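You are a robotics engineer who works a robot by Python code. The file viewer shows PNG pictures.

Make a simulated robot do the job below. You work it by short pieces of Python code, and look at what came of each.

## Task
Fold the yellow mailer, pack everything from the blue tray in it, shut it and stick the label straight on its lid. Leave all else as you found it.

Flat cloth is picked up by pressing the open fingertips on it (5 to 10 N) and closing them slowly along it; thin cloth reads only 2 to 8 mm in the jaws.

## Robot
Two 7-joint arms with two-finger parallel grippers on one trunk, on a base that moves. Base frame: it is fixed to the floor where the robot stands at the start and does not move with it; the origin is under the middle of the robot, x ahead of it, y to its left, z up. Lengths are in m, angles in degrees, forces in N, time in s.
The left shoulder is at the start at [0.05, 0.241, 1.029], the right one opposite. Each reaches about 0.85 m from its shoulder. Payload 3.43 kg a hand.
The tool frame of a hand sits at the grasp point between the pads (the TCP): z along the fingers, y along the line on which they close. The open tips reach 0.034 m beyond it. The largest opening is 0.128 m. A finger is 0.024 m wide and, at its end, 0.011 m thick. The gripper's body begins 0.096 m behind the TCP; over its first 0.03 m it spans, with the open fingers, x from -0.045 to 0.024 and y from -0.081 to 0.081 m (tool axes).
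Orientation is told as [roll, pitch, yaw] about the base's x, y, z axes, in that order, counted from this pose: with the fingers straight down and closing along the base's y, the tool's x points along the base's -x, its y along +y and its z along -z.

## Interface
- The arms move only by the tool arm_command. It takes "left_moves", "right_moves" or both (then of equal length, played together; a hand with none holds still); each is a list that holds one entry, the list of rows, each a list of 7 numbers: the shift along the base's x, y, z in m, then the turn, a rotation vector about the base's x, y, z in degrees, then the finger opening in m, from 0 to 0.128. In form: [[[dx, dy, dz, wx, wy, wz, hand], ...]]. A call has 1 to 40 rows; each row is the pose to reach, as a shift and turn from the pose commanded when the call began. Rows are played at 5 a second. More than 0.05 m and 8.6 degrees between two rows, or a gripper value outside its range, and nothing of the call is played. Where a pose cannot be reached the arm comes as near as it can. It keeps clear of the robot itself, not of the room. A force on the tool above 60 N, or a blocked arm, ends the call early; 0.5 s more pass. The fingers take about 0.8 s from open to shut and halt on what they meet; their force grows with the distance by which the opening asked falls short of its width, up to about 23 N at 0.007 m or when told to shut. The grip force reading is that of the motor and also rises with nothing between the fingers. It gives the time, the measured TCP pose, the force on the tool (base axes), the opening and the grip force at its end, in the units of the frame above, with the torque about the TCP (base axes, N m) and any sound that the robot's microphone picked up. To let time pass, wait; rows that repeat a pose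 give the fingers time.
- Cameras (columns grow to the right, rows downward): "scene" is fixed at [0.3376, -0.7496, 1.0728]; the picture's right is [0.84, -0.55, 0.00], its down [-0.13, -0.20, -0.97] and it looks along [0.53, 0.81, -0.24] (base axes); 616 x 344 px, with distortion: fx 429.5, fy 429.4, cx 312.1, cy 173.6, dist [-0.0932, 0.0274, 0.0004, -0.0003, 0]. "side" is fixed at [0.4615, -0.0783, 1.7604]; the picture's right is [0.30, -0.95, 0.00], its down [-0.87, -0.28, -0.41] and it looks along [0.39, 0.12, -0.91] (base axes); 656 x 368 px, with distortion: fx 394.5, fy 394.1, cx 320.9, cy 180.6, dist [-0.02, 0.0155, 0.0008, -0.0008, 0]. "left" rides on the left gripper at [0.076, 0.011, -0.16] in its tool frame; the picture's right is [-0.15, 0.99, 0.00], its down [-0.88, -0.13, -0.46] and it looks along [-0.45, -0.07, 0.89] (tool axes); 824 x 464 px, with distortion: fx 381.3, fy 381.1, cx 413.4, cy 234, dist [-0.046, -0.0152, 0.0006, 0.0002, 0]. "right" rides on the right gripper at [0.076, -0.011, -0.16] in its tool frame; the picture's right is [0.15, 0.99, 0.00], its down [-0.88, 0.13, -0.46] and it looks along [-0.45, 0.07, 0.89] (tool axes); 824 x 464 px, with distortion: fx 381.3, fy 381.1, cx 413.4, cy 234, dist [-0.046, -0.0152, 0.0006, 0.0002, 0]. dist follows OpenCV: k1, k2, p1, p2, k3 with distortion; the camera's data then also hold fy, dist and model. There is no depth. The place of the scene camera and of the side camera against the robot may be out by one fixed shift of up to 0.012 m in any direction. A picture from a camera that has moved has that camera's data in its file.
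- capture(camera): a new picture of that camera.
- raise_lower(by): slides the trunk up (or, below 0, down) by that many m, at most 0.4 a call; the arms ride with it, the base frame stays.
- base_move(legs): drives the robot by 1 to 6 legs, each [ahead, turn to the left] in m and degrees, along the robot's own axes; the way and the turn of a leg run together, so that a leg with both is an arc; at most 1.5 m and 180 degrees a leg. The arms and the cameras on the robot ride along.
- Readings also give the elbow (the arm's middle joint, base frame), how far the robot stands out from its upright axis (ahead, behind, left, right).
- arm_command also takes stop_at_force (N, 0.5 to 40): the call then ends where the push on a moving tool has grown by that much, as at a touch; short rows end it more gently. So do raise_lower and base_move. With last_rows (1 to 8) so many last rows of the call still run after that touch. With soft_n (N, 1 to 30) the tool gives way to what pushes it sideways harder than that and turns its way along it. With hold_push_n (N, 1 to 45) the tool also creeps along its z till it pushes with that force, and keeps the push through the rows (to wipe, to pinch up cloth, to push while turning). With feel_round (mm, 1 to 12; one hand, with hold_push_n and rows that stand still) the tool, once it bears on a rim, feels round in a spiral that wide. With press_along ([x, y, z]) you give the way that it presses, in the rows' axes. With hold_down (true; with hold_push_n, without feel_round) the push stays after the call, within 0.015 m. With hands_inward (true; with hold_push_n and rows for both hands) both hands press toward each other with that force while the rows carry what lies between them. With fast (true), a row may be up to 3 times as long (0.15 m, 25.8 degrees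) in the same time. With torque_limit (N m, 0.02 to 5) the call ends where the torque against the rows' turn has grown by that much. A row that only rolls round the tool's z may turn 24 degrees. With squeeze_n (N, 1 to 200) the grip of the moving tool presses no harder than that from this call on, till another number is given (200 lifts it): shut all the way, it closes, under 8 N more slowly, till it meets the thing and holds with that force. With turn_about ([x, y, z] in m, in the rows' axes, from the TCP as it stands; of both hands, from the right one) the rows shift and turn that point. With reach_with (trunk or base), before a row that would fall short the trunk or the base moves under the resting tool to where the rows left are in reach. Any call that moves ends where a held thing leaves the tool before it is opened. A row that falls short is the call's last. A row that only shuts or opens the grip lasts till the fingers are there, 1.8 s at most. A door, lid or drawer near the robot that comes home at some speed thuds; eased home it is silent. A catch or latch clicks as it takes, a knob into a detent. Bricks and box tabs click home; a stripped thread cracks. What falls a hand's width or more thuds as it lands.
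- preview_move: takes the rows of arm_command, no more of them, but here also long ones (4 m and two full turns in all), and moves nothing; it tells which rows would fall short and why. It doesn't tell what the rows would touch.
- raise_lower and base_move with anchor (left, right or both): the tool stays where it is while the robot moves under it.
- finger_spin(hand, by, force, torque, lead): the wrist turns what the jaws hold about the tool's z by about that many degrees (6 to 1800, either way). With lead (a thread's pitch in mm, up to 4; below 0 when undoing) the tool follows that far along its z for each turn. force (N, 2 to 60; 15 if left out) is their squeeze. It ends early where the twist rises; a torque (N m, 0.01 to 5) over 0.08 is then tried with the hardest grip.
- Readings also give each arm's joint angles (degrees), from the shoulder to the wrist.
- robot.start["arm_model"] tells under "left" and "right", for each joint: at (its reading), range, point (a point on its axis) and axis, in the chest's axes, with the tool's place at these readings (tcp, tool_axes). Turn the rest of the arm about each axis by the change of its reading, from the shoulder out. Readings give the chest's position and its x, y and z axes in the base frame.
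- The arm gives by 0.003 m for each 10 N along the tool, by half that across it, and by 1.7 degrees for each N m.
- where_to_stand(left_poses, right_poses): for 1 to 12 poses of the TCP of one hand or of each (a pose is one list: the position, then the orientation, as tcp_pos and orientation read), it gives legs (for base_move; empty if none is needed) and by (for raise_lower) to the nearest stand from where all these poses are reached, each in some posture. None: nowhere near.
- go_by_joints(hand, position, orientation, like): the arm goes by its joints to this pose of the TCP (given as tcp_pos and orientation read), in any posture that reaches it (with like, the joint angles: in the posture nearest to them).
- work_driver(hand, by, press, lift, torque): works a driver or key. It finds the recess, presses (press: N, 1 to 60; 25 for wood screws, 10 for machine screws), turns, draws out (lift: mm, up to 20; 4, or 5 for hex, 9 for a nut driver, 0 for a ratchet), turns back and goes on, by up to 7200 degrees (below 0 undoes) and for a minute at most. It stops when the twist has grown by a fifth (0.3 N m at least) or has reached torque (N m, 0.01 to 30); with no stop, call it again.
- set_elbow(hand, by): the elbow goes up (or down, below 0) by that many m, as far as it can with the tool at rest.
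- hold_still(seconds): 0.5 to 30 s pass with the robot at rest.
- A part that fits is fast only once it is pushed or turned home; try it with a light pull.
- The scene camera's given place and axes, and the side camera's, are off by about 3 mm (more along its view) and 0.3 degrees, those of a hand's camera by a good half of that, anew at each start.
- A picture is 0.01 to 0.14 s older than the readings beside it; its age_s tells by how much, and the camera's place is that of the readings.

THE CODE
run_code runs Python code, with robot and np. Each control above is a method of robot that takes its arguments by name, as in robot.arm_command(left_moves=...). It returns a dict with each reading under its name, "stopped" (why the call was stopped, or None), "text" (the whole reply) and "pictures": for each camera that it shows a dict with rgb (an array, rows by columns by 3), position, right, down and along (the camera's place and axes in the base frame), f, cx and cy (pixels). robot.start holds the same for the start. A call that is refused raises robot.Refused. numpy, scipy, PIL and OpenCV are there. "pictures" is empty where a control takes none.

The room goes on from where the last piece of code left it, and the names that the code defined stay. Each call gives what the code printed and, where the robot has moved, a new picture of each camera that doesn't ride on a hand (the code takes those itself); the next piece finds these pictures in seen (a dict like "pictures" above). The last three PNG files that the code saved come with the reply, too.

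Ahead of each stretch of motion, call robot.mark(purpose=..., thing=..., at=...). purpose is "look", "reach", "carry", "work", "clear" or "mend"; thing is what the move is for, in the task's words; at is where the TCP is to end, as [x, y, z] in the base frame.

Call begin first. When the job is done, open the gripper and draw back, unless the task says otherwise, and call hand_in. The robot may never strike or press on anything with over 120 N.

Request:
begin()

```text
The code runs in /workdir/runs/start0.
time: 0.0
left_tcp_pos: [0.4008, 0.1798, 1.0216]
left_orientation: [0.0, 0.0, 0.2]
left_contact_force: [-0.1, 0.9, -0.9]
left_moment: [0.0, 0.0, -0.03]
left_opening: 0.1282
left_finger_force: 0.1
left_joint angles: [110.5, 39.1, -73.5, 99.6, -67.4, 115.2, -111.9]
left_elbow: [0.2864, 0.4217, 1.1226]
right_tcp_pos: [0.3814, -0.2209, 0.9392]
right_orientation: [0.0, 0.0, 0.0]
right_contact_force: [-0.5, 0.2, -0.1]
right_moment: [-0.03, 0.02, 0.0]
right_opening: 0.128
right_finger_force: 0.2
right_joint angles: [91.4, 49.4, -62.6, 114.8, -76.3, 115.2, -111.3]
right_elbow: [0.265, -0.4646, 1.0459]
trunk travel left (down, up): [-0.2, 0.201]
robot x, y, heading: [-0.0002, -0.0007, -0.3]
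stands out: [0.447, 0.28, 0.49, 0.534]
chest position: [0.0003, 0.0003, 1.0285]
chest axes: [[1.0, 0.0, 0.0], [0.0, 1.0, 0.0], [0.0, 0.0, 1.0]]
at 0 s; pictures: scene, side
```

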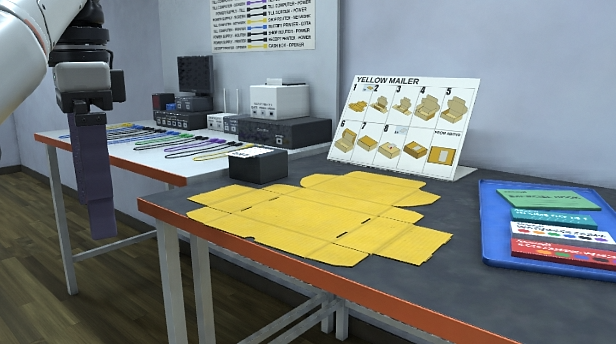

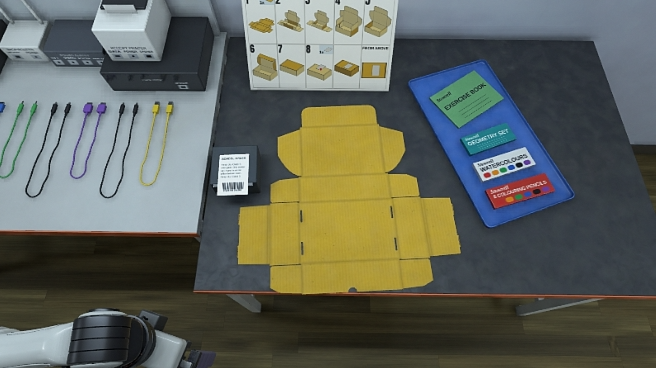

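```python
import cv2, numpy as np
from PIL import Image
print(robot.start.keys())
print(robot.start['text'])
print(robot.start['arm_model'])
P={}
for c in ['scene','side','left','right']:
    r=robot.capture(camera=c)
    p=r['pictures'][c]; P[c]=p
    print(c,{k:v for k,v in p.items() if k!='rgb'})
def big(p,name,box=None,s=3):
    im=Image.fromarray(p['rgb'])
    if box: im=im.crop(box)
    im=im.resize((int(im.width*s),int(im.height*s)),Image.LANCZOS); im.save(name)
big(P['scene'],'a.png',(310,60,500,200),7)
big(P['side'],'b.png',(190,0,600,310),4)
Image.fromarray(np.vstack([P['left']['rgb'],P['right']['rgb']])).save('c.png')
```

```text
dict_keys(['stopped', 'text', 'time', 'left_tcp_pos', 'left_orientation', 'left_contact_force', 'left_moment', 'left_opening', 'left_finger_force', 'left_joint angles', 'left_elbow', 'right_tcp_pos', 'right_orientation', 'right_contact_force', 'right_moment', 'right_opening', 'right_finger_force', 'right_joint angles', 'right_elbow', 'trunk travel left (down, up)', 'robot x, y, heading', 'stands out', 'chest position', 'chest axes', 'pictures', 'arm_model'])
time: 0.0
left_tcp_pos: [0.4008, 0.1798, 1.0216]
left_orientation: [0.0, 0.0, 0.2]
left_contact_force: [-0.1, 0.9, -0.9]
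left_moment: [0.0, 0.0, -0.03]
left_opening: 0.1282
left_finger_force: 0.1
left_joint angles: [110.5, 39.1, -73.5, 99.6, -67.4, 115.2, -111.9]
left_elbow: [0.2864, 0.4217, 1.1226]
right_tcp_pos: [0.3814, -0.2209, 0.9392]
right_orientation: [0.0, 0.0, 0.0]
right_contact_force: [-0.5, 0.2, -0.1]
right_moment: [-0.03, 0.02, 0.0]
right_opening: 0.128
right_finger_force: 0.2
right_joint angles: [91.4, 49.4, -62.6, 114.8, -76.3, 115.2, -111.3]
right_elbow: [0.265, -0.4646, 1.0459]
trunk travel left (down, up): [-0.2, 0.201]
robot x, y, heading: [-0.0002, -0.0007, -0.3]
stands out: [0.447, 0.28, 0.49, 0.534]
chest position: [0.0003, 0.0003, 1.0285]
chest axes: [[1.0, 0.0, 0.0], [0.0, 1.0, 0.0], [0.0, 0.0, 1.0]]
{'left': {'at': [110.53, 39.13, -73.53, 99.64, -67.39, 115.16, -111.93], 'range': [[-66.0, 170.0], [-23.0, 147.0], [-147.0, 147.0], [2.0, 144.0], [-164.0, 164.0], [-115.0, 115.0], [-172.0, 172.0]], 'point': [[0.05, 0.1767, 0.0], [0.05, 0.2411, 0.0], [0.1176, 0.2998, 0.0253], [0.2846, 0.4219, 0.0939], [0.333, 0.3513, 0.1417], [0.4022, 0.1801, 0.2285], [0.4022, 0.1801, 0.1735]], 'axis': [[0.0, -1.0, 0.0], [-0.3507, 0.0, 0.9365], [-0.7265, -0.631, -0.2721], [0.5039, -0.2199, -0.8353], [-0.3391, 0.8391, -0.4254], [0.9271, 0.3748, 0.0003], [-0.0004, 0.0001, 1.0]], 'slides': [False, False, False, False, False, False, False], 'tcp': [0.4022, 0.1801, -0.0075], 'tool_axes': [[-1.0, -0.0015, -0.0004], [-0.0015, 1.0, -0.0001], [0.0004, -0.0001, -1.0]]}, 'right': {'at': [91.36, 49.37, -62.64, 114.81, -76.34, 115.16, -111.28], 'range': [[-66.0, 170.0], [-23.0, 147.0], [-147.0, 147.0], [2.0, 144.0], [-164.0, 164.0], [-115.0, 115.0], [-172.0, 172.0]], 'point': [[0.05, -0.1768, 0.0], [0.05, -0.2412, 0.0], [0.1105, -0.3117, 0.0014], [0.2651, -0.4649, 0.0143], [0.314, -0.3928, 0.0594], [0.381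, -0.2208, 0.1461], [0.381, -0.2208, 0.0911]], 'axis': [[0.0, -1.0, 0.0], [0.0238, 0.0, -0.9997], [0.651, -0.7589, 0.0155], [-0.3699, -0.2993, 0.8796], [0.3285, 0.8434, 0.4251], [-0.9318, 0.3629, 0.0001], [-0.0001, -0.0001, -1.0]], 'slides': [False, False, False, False, False, False, False], 'tcp': [0.381, -0.2208, -0.0899], 'tool_axes': [[-1.0, 0.0, 0.0001], [0.0, 1.0, -0.0001], [-0.0001, -0.0001, -1.0]]}}
scene {'position': array([ 0.3376, -0.7496,  1.0728]), 'right': array([ 0.8375, -0.5464,  0.    ]), 'down': array([-0.133 , -0.204 , -0.9699]), 'along': array([ 0.5299,  0.8123, -0.2435]), 'f': 429.5, 'cx': 312.1, 'cy': 173.6, 'fy': 429.4, 'dist': array([-0.0932,  0.0274,  0.0004, -0.0003,  0.    ]), 'model': 'radial', 'age_s': 0.05}
side {'position': array([ 0.4615, -0.0783,  1.7604]), 'right': array([ 0.3022, -0.9532,  0.    ]), 'down': array([-0.8682, -0.2753, -0.4128]), 'along': array([ 0.3935,  0.1248, -0.9108]), 'f': 394.5, 'cx': 320.9, 'cy': 180.6, 'fy': 394.1, 'dist': array([-0.02  ,  0.0155,  0.0008, -0.0008,  0.    ]), 'model': 'radial', 'age_s': 0.052}
left {'position': array([0.3269, 0.1914, 1.1822]), 'right': array([1.443e-01, 9.895e-01, 3.000e-04]), 'down': array([ 0.8803, -0.1285,  0.4566]), 'along': array([ 0.4519, -0.0656, -0.8897]), 'f': 381.3, 'cx': 413.4, 'cy': 234.0, 'fy': 381.1, 'dist': array([-0.046 , -0.0152,  0.0006,  0.0002,  0.    ]), 'model': 'radial', 'age_s': 0.045}
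right {'position': array([ 0.3066, -0.2313,  1.0989]), 'right': array([-0.1457,  0.9893,  0.    ]), 'down': array([0.8803, 0.1297, 0.4563]), 'along': array([ 0.4514,  0.0665, -0.8898]), 'f': 381.3, 'cx': 413.4, 'cy': 234.0, 'fy': 381.1, 'dist': array([-0.046 , -0.0152,  0.0006,  0.0002,  0.    ]), 'model': 'radial', 'age_s': 0.053}
at 0 s; pictures: a.png, b.png, c.png
```

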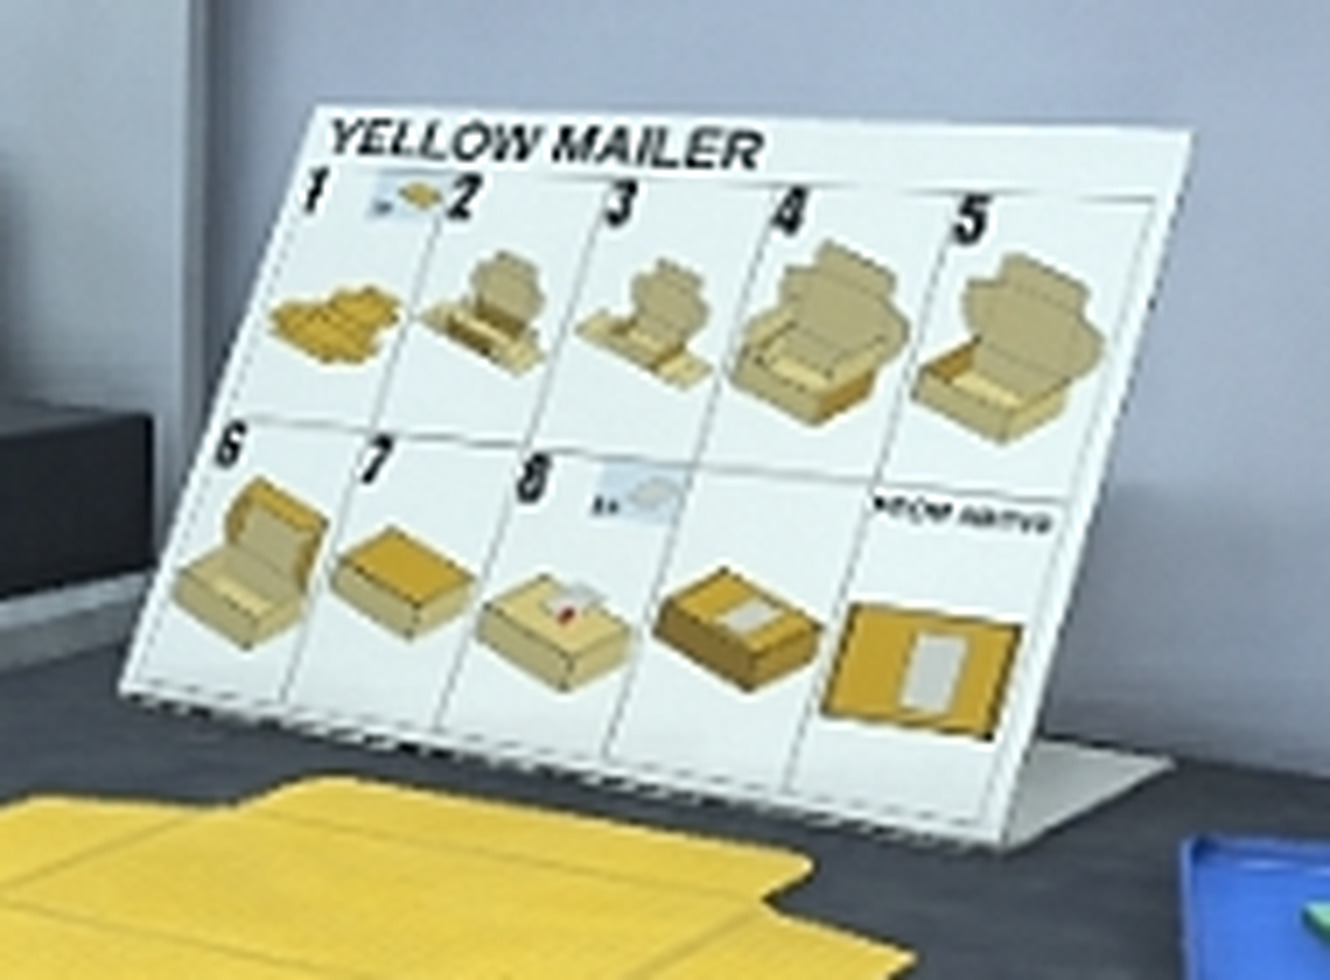

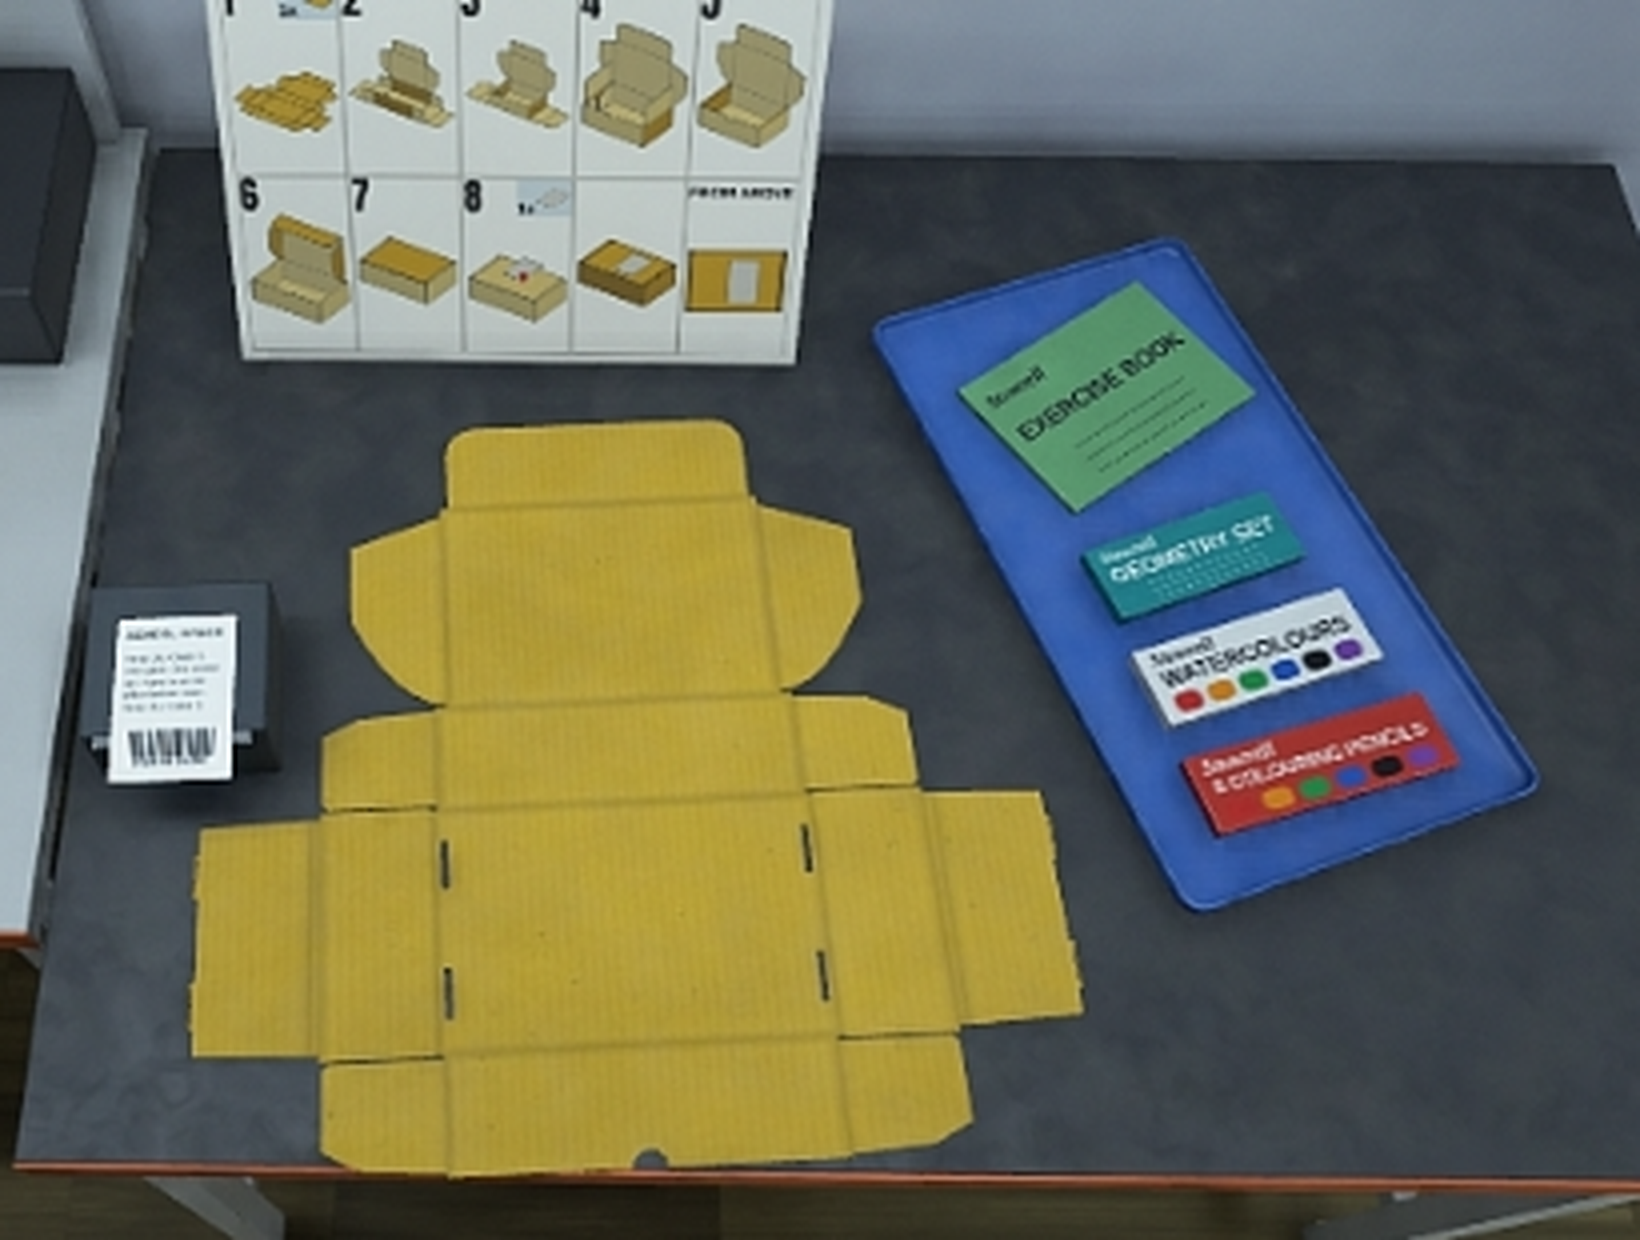

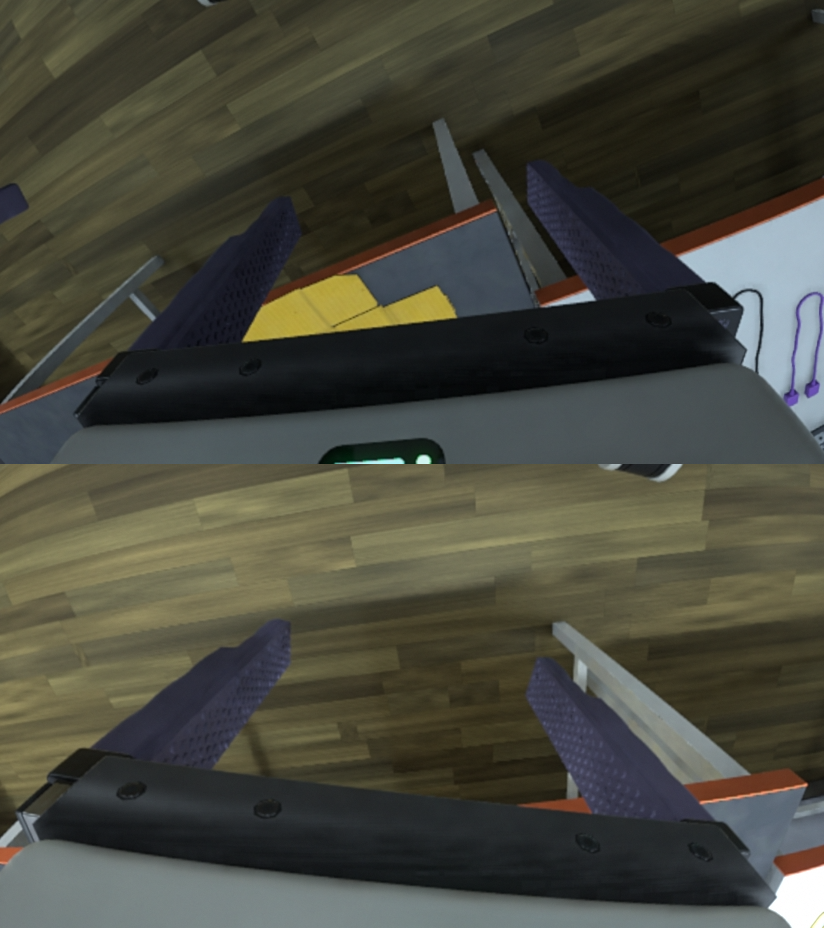

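```python
def Kd(p): return np.array([[p['f'],0,p['cx']],[0,p.get('fy',p['f']),p['cy']],[0,0,1.]]), np.array(p['dist'],float)
def Rc(p):
    R=np.array([p['right'],p['down'],p['along']],float)
    U,_,Vt=np.linalg.svd(R); return U@Vt
def ray(p,u,v):
    K,d=Kd(p)
    x=cv2.undistortPointsIter(np.array([[[u,v]]],float),K,d,None,None,(3,50,1e-9))[0,0]
    r=Rc(p).T@np.array([x[0],x[1],1.]); return np.array(p['position'],float),r/np.linalg.norm(r)
def onz(p,u,v,z):
    o,r=ray(p,u,v); return o+r*(z-o[2])/r[2]
def proj(p,X):
    K,d=Kd(p); X=np.asarray(X,float).reshape(-1,3)
    c=(X-np.array(p['position']))@Rc(p).T
    x=c[:,0]/c[:,2]; y=c[:,1]/c[:,2]; r2=x*x+y*y
    k=1+d[0]*r2+d[1]*r2**2+d[4]*r2**3
    xd=x*k+2*d[2]*x*y+d[3]*(r2+2*x*x); yd=y*k+d[2]*(r2+2*y*y)+2*d[3]*x*y
    uv=np.stack([K[0,0]*xd+K[0,2],K[1,1]*yd+K[1,2]],1)
    uv[(c[:,2]<=0.005)|(r2>2.6)]=-1e4
    return uv
def tri(obs):
    A=np.zeros((3,3));b=np.zeros(3);rs=[]
    for p,u,v in obs:
        o,r=ray(p,u,v);M=np.eye(3)-np.outer(r,r);A+=M;b+=M@o;rs.append((o,M))
    X=np.linalg.solve(A,b); return X,[np.linalg.norm(M@(X-o)) for o,M in rs]
def avgcap(c,n=6):
    ps=[robot.capture(camera=c)['pictures'][c] for i in range(n)]
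    p=dict(ps[-1]); p['rgb']=np.mean([q['rgb'].astype(float) for q in ps],0).round().astype(np.uint8); return p
def zoom(p,name,box,s,grid=10):
    from PIL import ImageDraw
    im=Image.fromarray(p['rgb']).crop(box); im=im.resize((int(im.width*s),int(im.height*s)),Image.BICUBIC)
    d=ImageDraw.Draw(im)
    if grid:
        for u in range((box[0]//grid+1)*grid,box[2],grid):
            x=(u-box[0]+.5)*s; d.line([(x,0),(x,8)],fill=(255,0,0)); 
            if u%(2*grid)==0: d.text((x-8,10),str(u),fill=(255,0,0))
        for v in range((box[1]//grid+1)*grid,box[3],grid):
            y=(v-box[1]+.5)*s; d.line([(0,y),(8,y)],fill=(255,0,0)); d.text((10,y-5),str(v),fill=(255,0,0))
    if name: im.save(name)
    return im
S0=avgcap('scene'); D0=avgcap('side')
print(np.abs(S0['rgb'].astype(int)-P['scene']['rgb']).mean())
zoom(S0,'a.png',(170,130,470,290),5)
zoom(S0,'b.png',(456,160,616,300),8)
zoom(D0,'c.png',(200,90,480,310),5)
```

```text
0.6907294498137522
at 0 s; pictures: a.png, b.png, c.png
```

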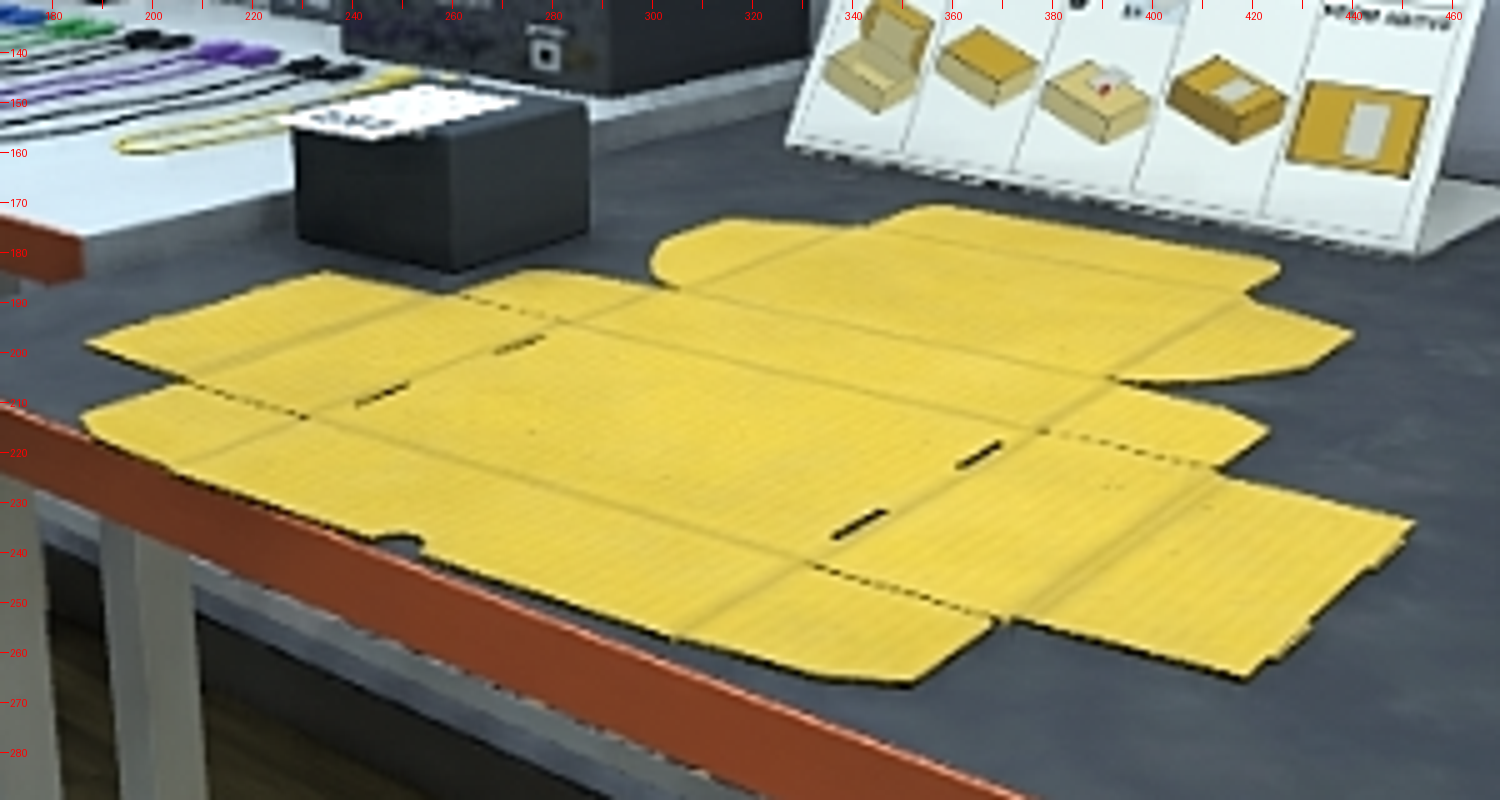

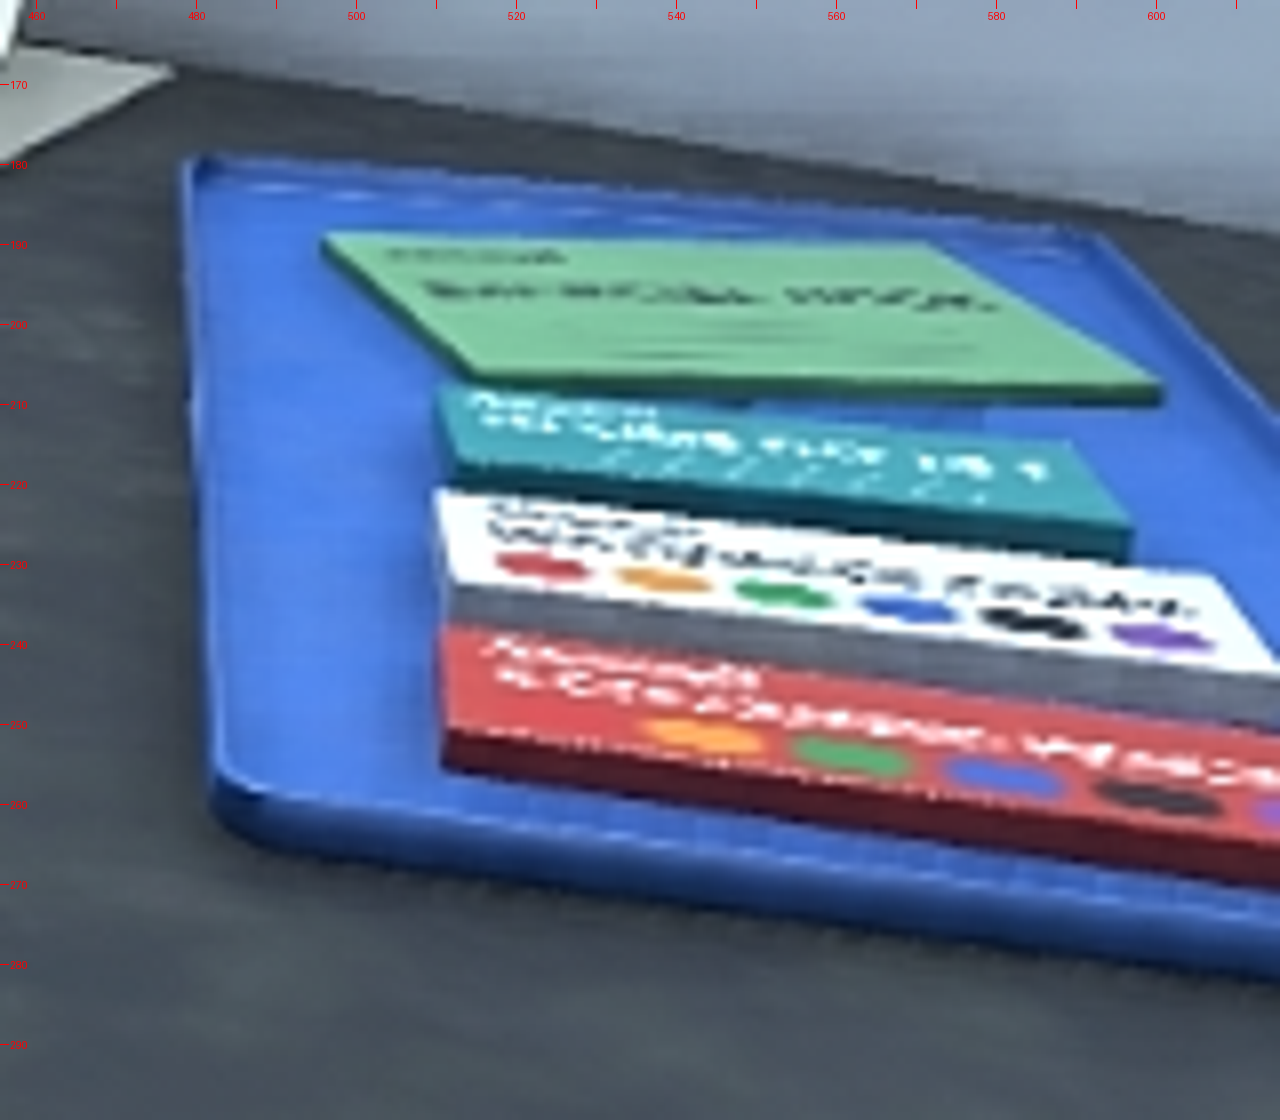

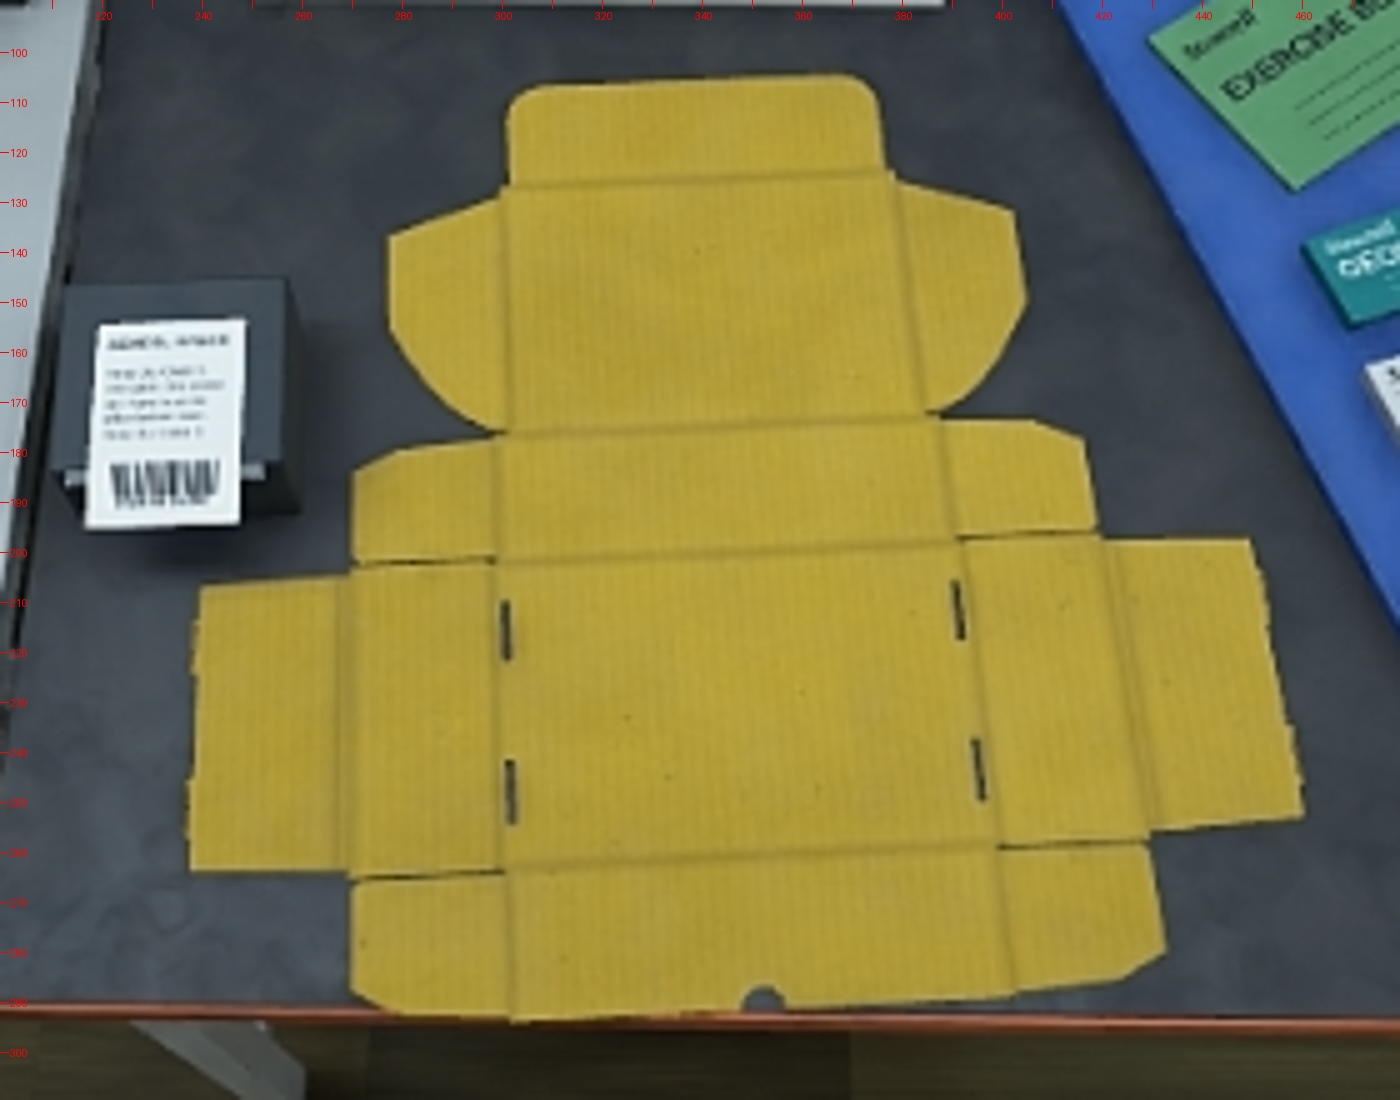

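```python
def zp(box,s,x,y): return box[0]+x/s-.5, box[1]+y/s-.5
sb=(170,130);db=(200,90)
pairs={'slotLR':((519,345),(506,630)),'slotLF':((382,395),(511,791)),'slotRR':((980,455),(958,610)),'slotRF':((859,524),(979,770)),
'RinnerF':((1247,679),(1303,816)),'RinnerR':((1416,521),(1250,539)),'LinnerF':((85,343),(191,869)),'LinnerR':((325,271),(201,587)),
'dustR1':((1355,334),(1015,211)),'dustR2':((1307,367),(1027,298)),'earRF':((913,683),(1166,951)),'earRR':((1270,430),(1085,440)),
'labFL':((277,121),(85,528)),'labFR':((385,139),(239,524)),'labRR':((522,100),(246,319)),'dispRR':((587,100),(287,278)),'dispFRb':((453,271),(300,513))}
for k,(a,b) in pairs.items():
    X,e=tri([(S0,*zp(sb,5,*a)),(D0,*zp(db,5,*b))]); print(k,X.round(4),np.round(e,4))
```

```text
slotLR [0.7721 0.0761 0.7816] [0.0006 0.0006]
slotLF [0.691  0.0461 0.7813] [0.001 0.001]
slotRR [ 0.855  -0.1473  0.7811] [0.0003 0.0003]
slotRF [ 0.7738 -0.1776  0.7808] [0.0005 0.0005]
RinnerF [ 0.8005 -0.3398  0.7789] [0.0006 0.0006]
RinnerR [ 0.9421 -0.2877  0.7808] [0. 0.]
LinnerF [0.6057 0.1848 0.782 ] [0.0004 0.0004]
LinnerR [0.746  0.2371 0.7829] [0.0002 0.0002]
dustR1 [ 1.1031 -0.1218  0.7818] [0.0006 0.0006]
dustR2 [ 1.0495 -0.1408  0.7807] [0.0008 0.0008]
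earRF [ 0.7128 -0.2863  0.7798] [0.0006 0.0006]
earRR [ 0.9719 -0.1905  0.7813] [0.0008 0.0008]
labFL [0.739  0.2807 0.8536] [0.0019 0.0019]
labFR [0.7654 0.208  0.8535] [0.0031 0.0031]
labRR [0.8683 0.2482 0.8568] [0.0012 0.0012]
dispRR [0.9001 0.237  0.8548] [0.0004 0.0004]
dispFRb [0.8015 0.2027 0.7825] [0.0003 0.0003]
at 0 s; pictures: none, as the robot has not moved
```

```python
from PIL import ImageDraw
from scipy.spatial.transform import Rotation as Rot
class Fr:
    def __init__(s,o,yaw):
        s.o=np.array(o,float); s.yaw=yaw; s.R=Rot.from_euler('z',yaw,degrees=True).as_matrix()
    def w(s,p): return s.o+np.asarray(p,float)@s.R.T
    def l(s,p): return (np.asarray(p,float)-s.o)@s.R
B=Fr([0.773,-0.0507,0.779],20.4)
def top(p,F,z,ar,br,name=None,res=0.0005,g=0.02,lines=False):
    # picture: up = +a (x), left = +b (y)
    a=np.arange(ar[1],ar[0],-res); b=np.arange(br[1],br[0],-res)
    A,Bb=np.meshgrid(a,b,indexing='ij')
    X=F.w(np.stack([A,Bb,np.full_like(A,z)],-1).reshape(-1,3))
    uv=proj(p,X).reshape(len(a),len(b),2).astype(np.float32)
    im=Image.fromarray(cv2.remap(p['rgb'],uv[...,0],uv[...,1],cv2.INTER_CUBIC))
    d=ImageDraw.Draw(im)
    for t in np.arange(np.ceil(ar[0]/g),ar[1]/g)*g:
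        y=(ar[1]-t)/res; d.line([(0,y),(8,y)],fill=(255,0,0)); d.text((10,y-5),'%d'%round(t*1000),fill=(255,60,60))
    for t in np.arange(np.ceil(br[0]/g),br[1]/g)*g:
        x=(br[1]-t)/res; d.line([(x,0),(x,8)],fill=(255,0,0)); d.text((x-8,10),'%d'%round(t*1000),fill=(255,60,60))
    for t in np.arange(np.ceil(ar[0]/g),ar[1]/g)*g:
        for q in np.arange(np.ceil(br[0]/g),br[1]/g)*g:
            x=(br[1]-q)/res;y=(ar[1]-t)/res; d.ellipse([x-1,y-1,x+1,y+1],fill=(255,0,0))
    if name: im.save(name)
    return im
top(D0,B,0.002,(-0.2,0.5),(-0.35,0.4),'a.png')
top(D0,B,0.002,(-0.2,0.7),(-0.8,0.45),'b.png',res=0.0008,g=0.05)
zoom(S0,'c.png',(325,80,475,180),10,grid=0)
```

```text
at 0 s; pictures: a.png, b.png, c.png
```

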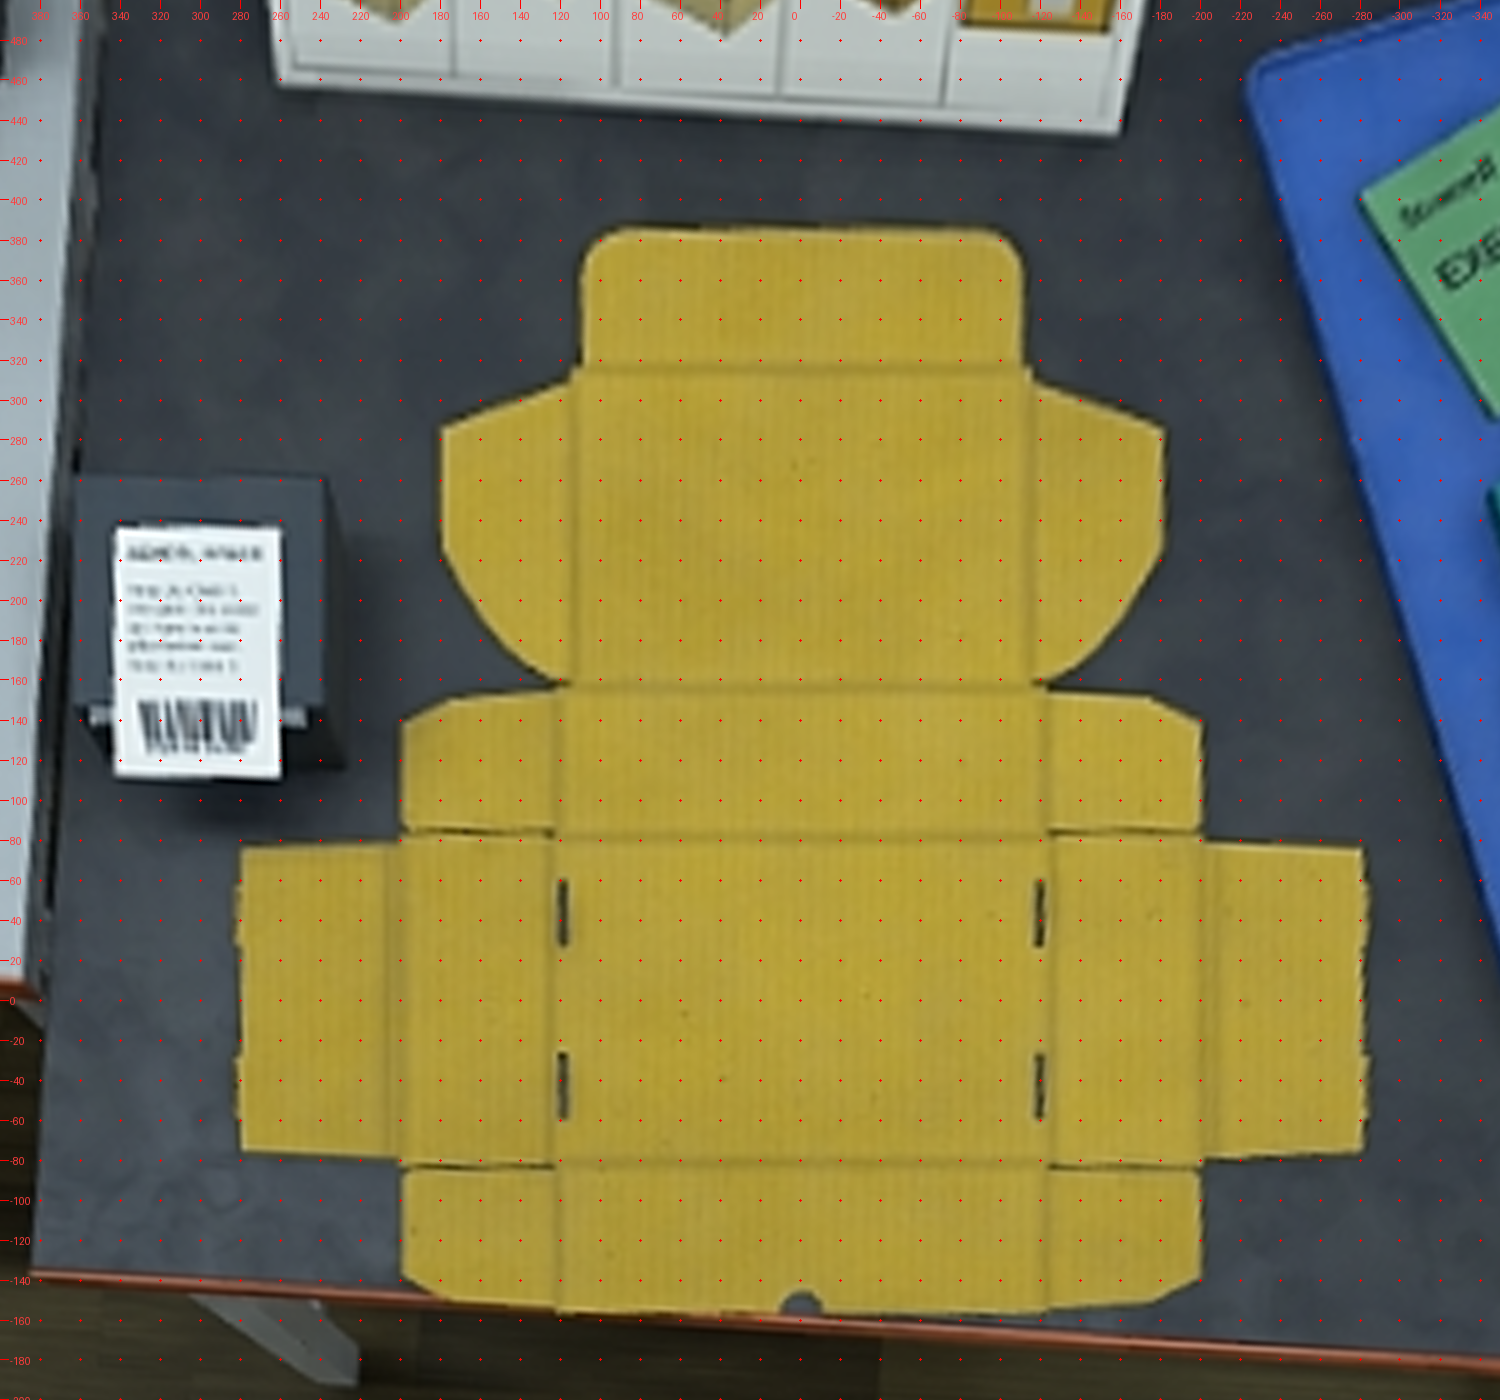

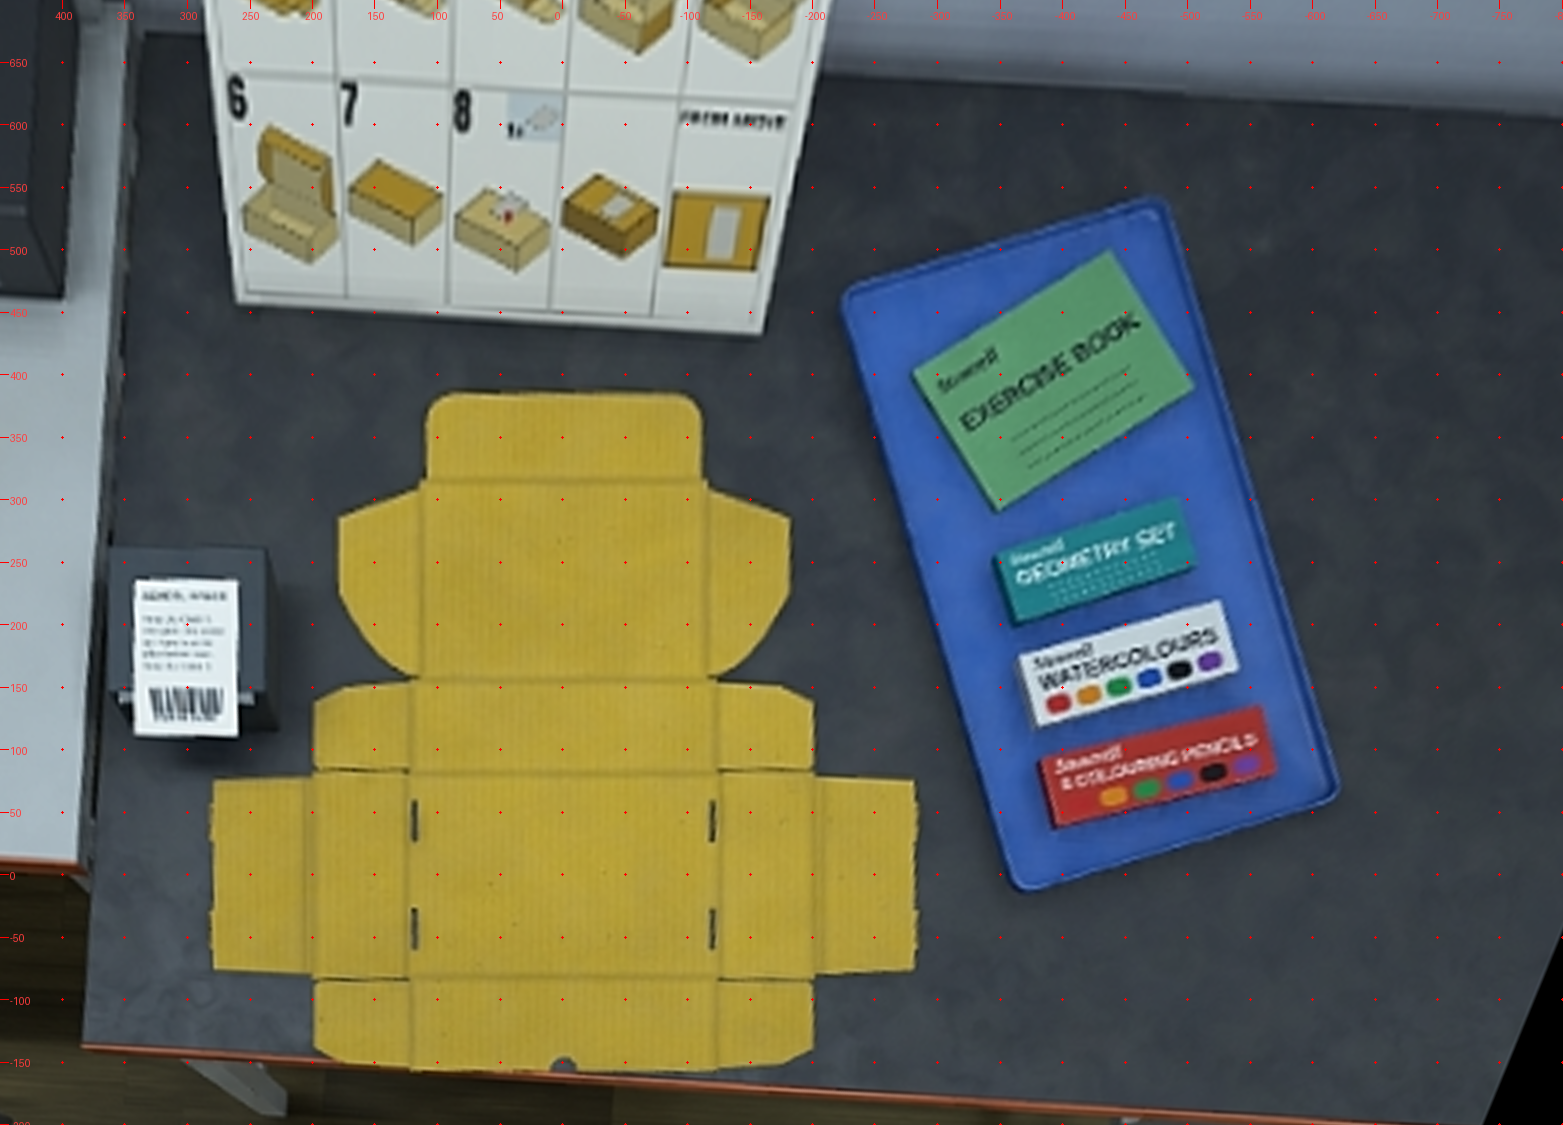

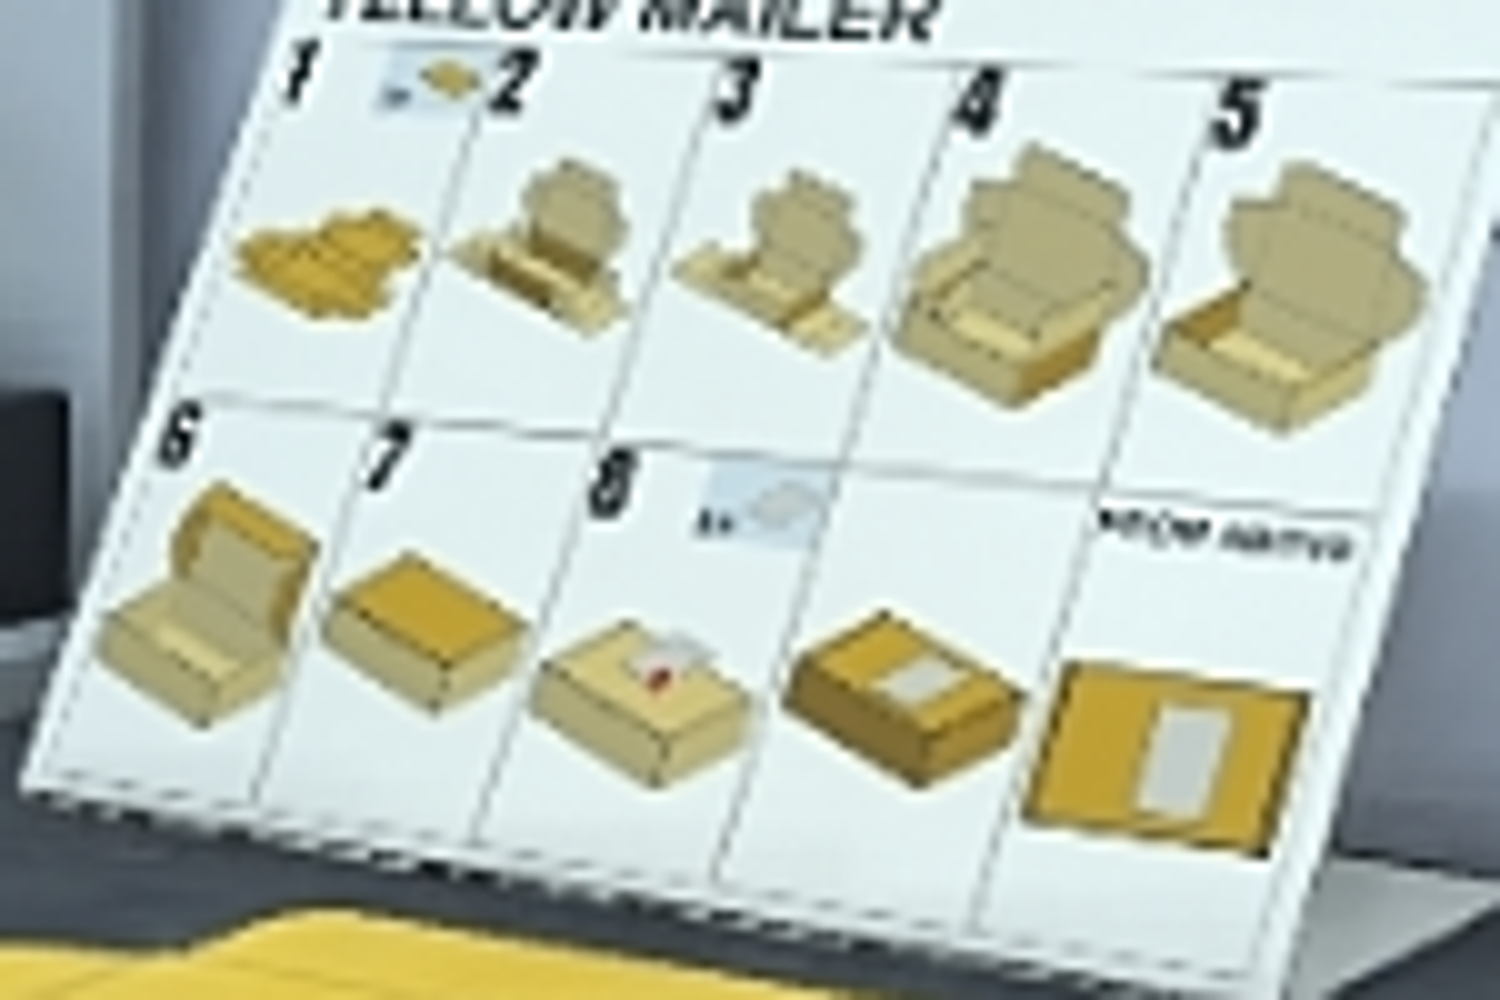

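```python
zoom(S0,'a.png',(20,0,180,260),5)
L0=avgcap('left',3);R0=avgcap('right',3)
def gam(p,g=0.6):
    q=dict(p); q['rgb']=(255*(p['rgb']/255.)**g).astype(np.uint8); return q
zoom(gam(R0),'b.png',(60,130,760,400),2.2,grid=20)
zoom(D0,'c.png',(400,50,590,235),7)
```

```text
at 0 s; pictures: a.png, b.png, c.png
```

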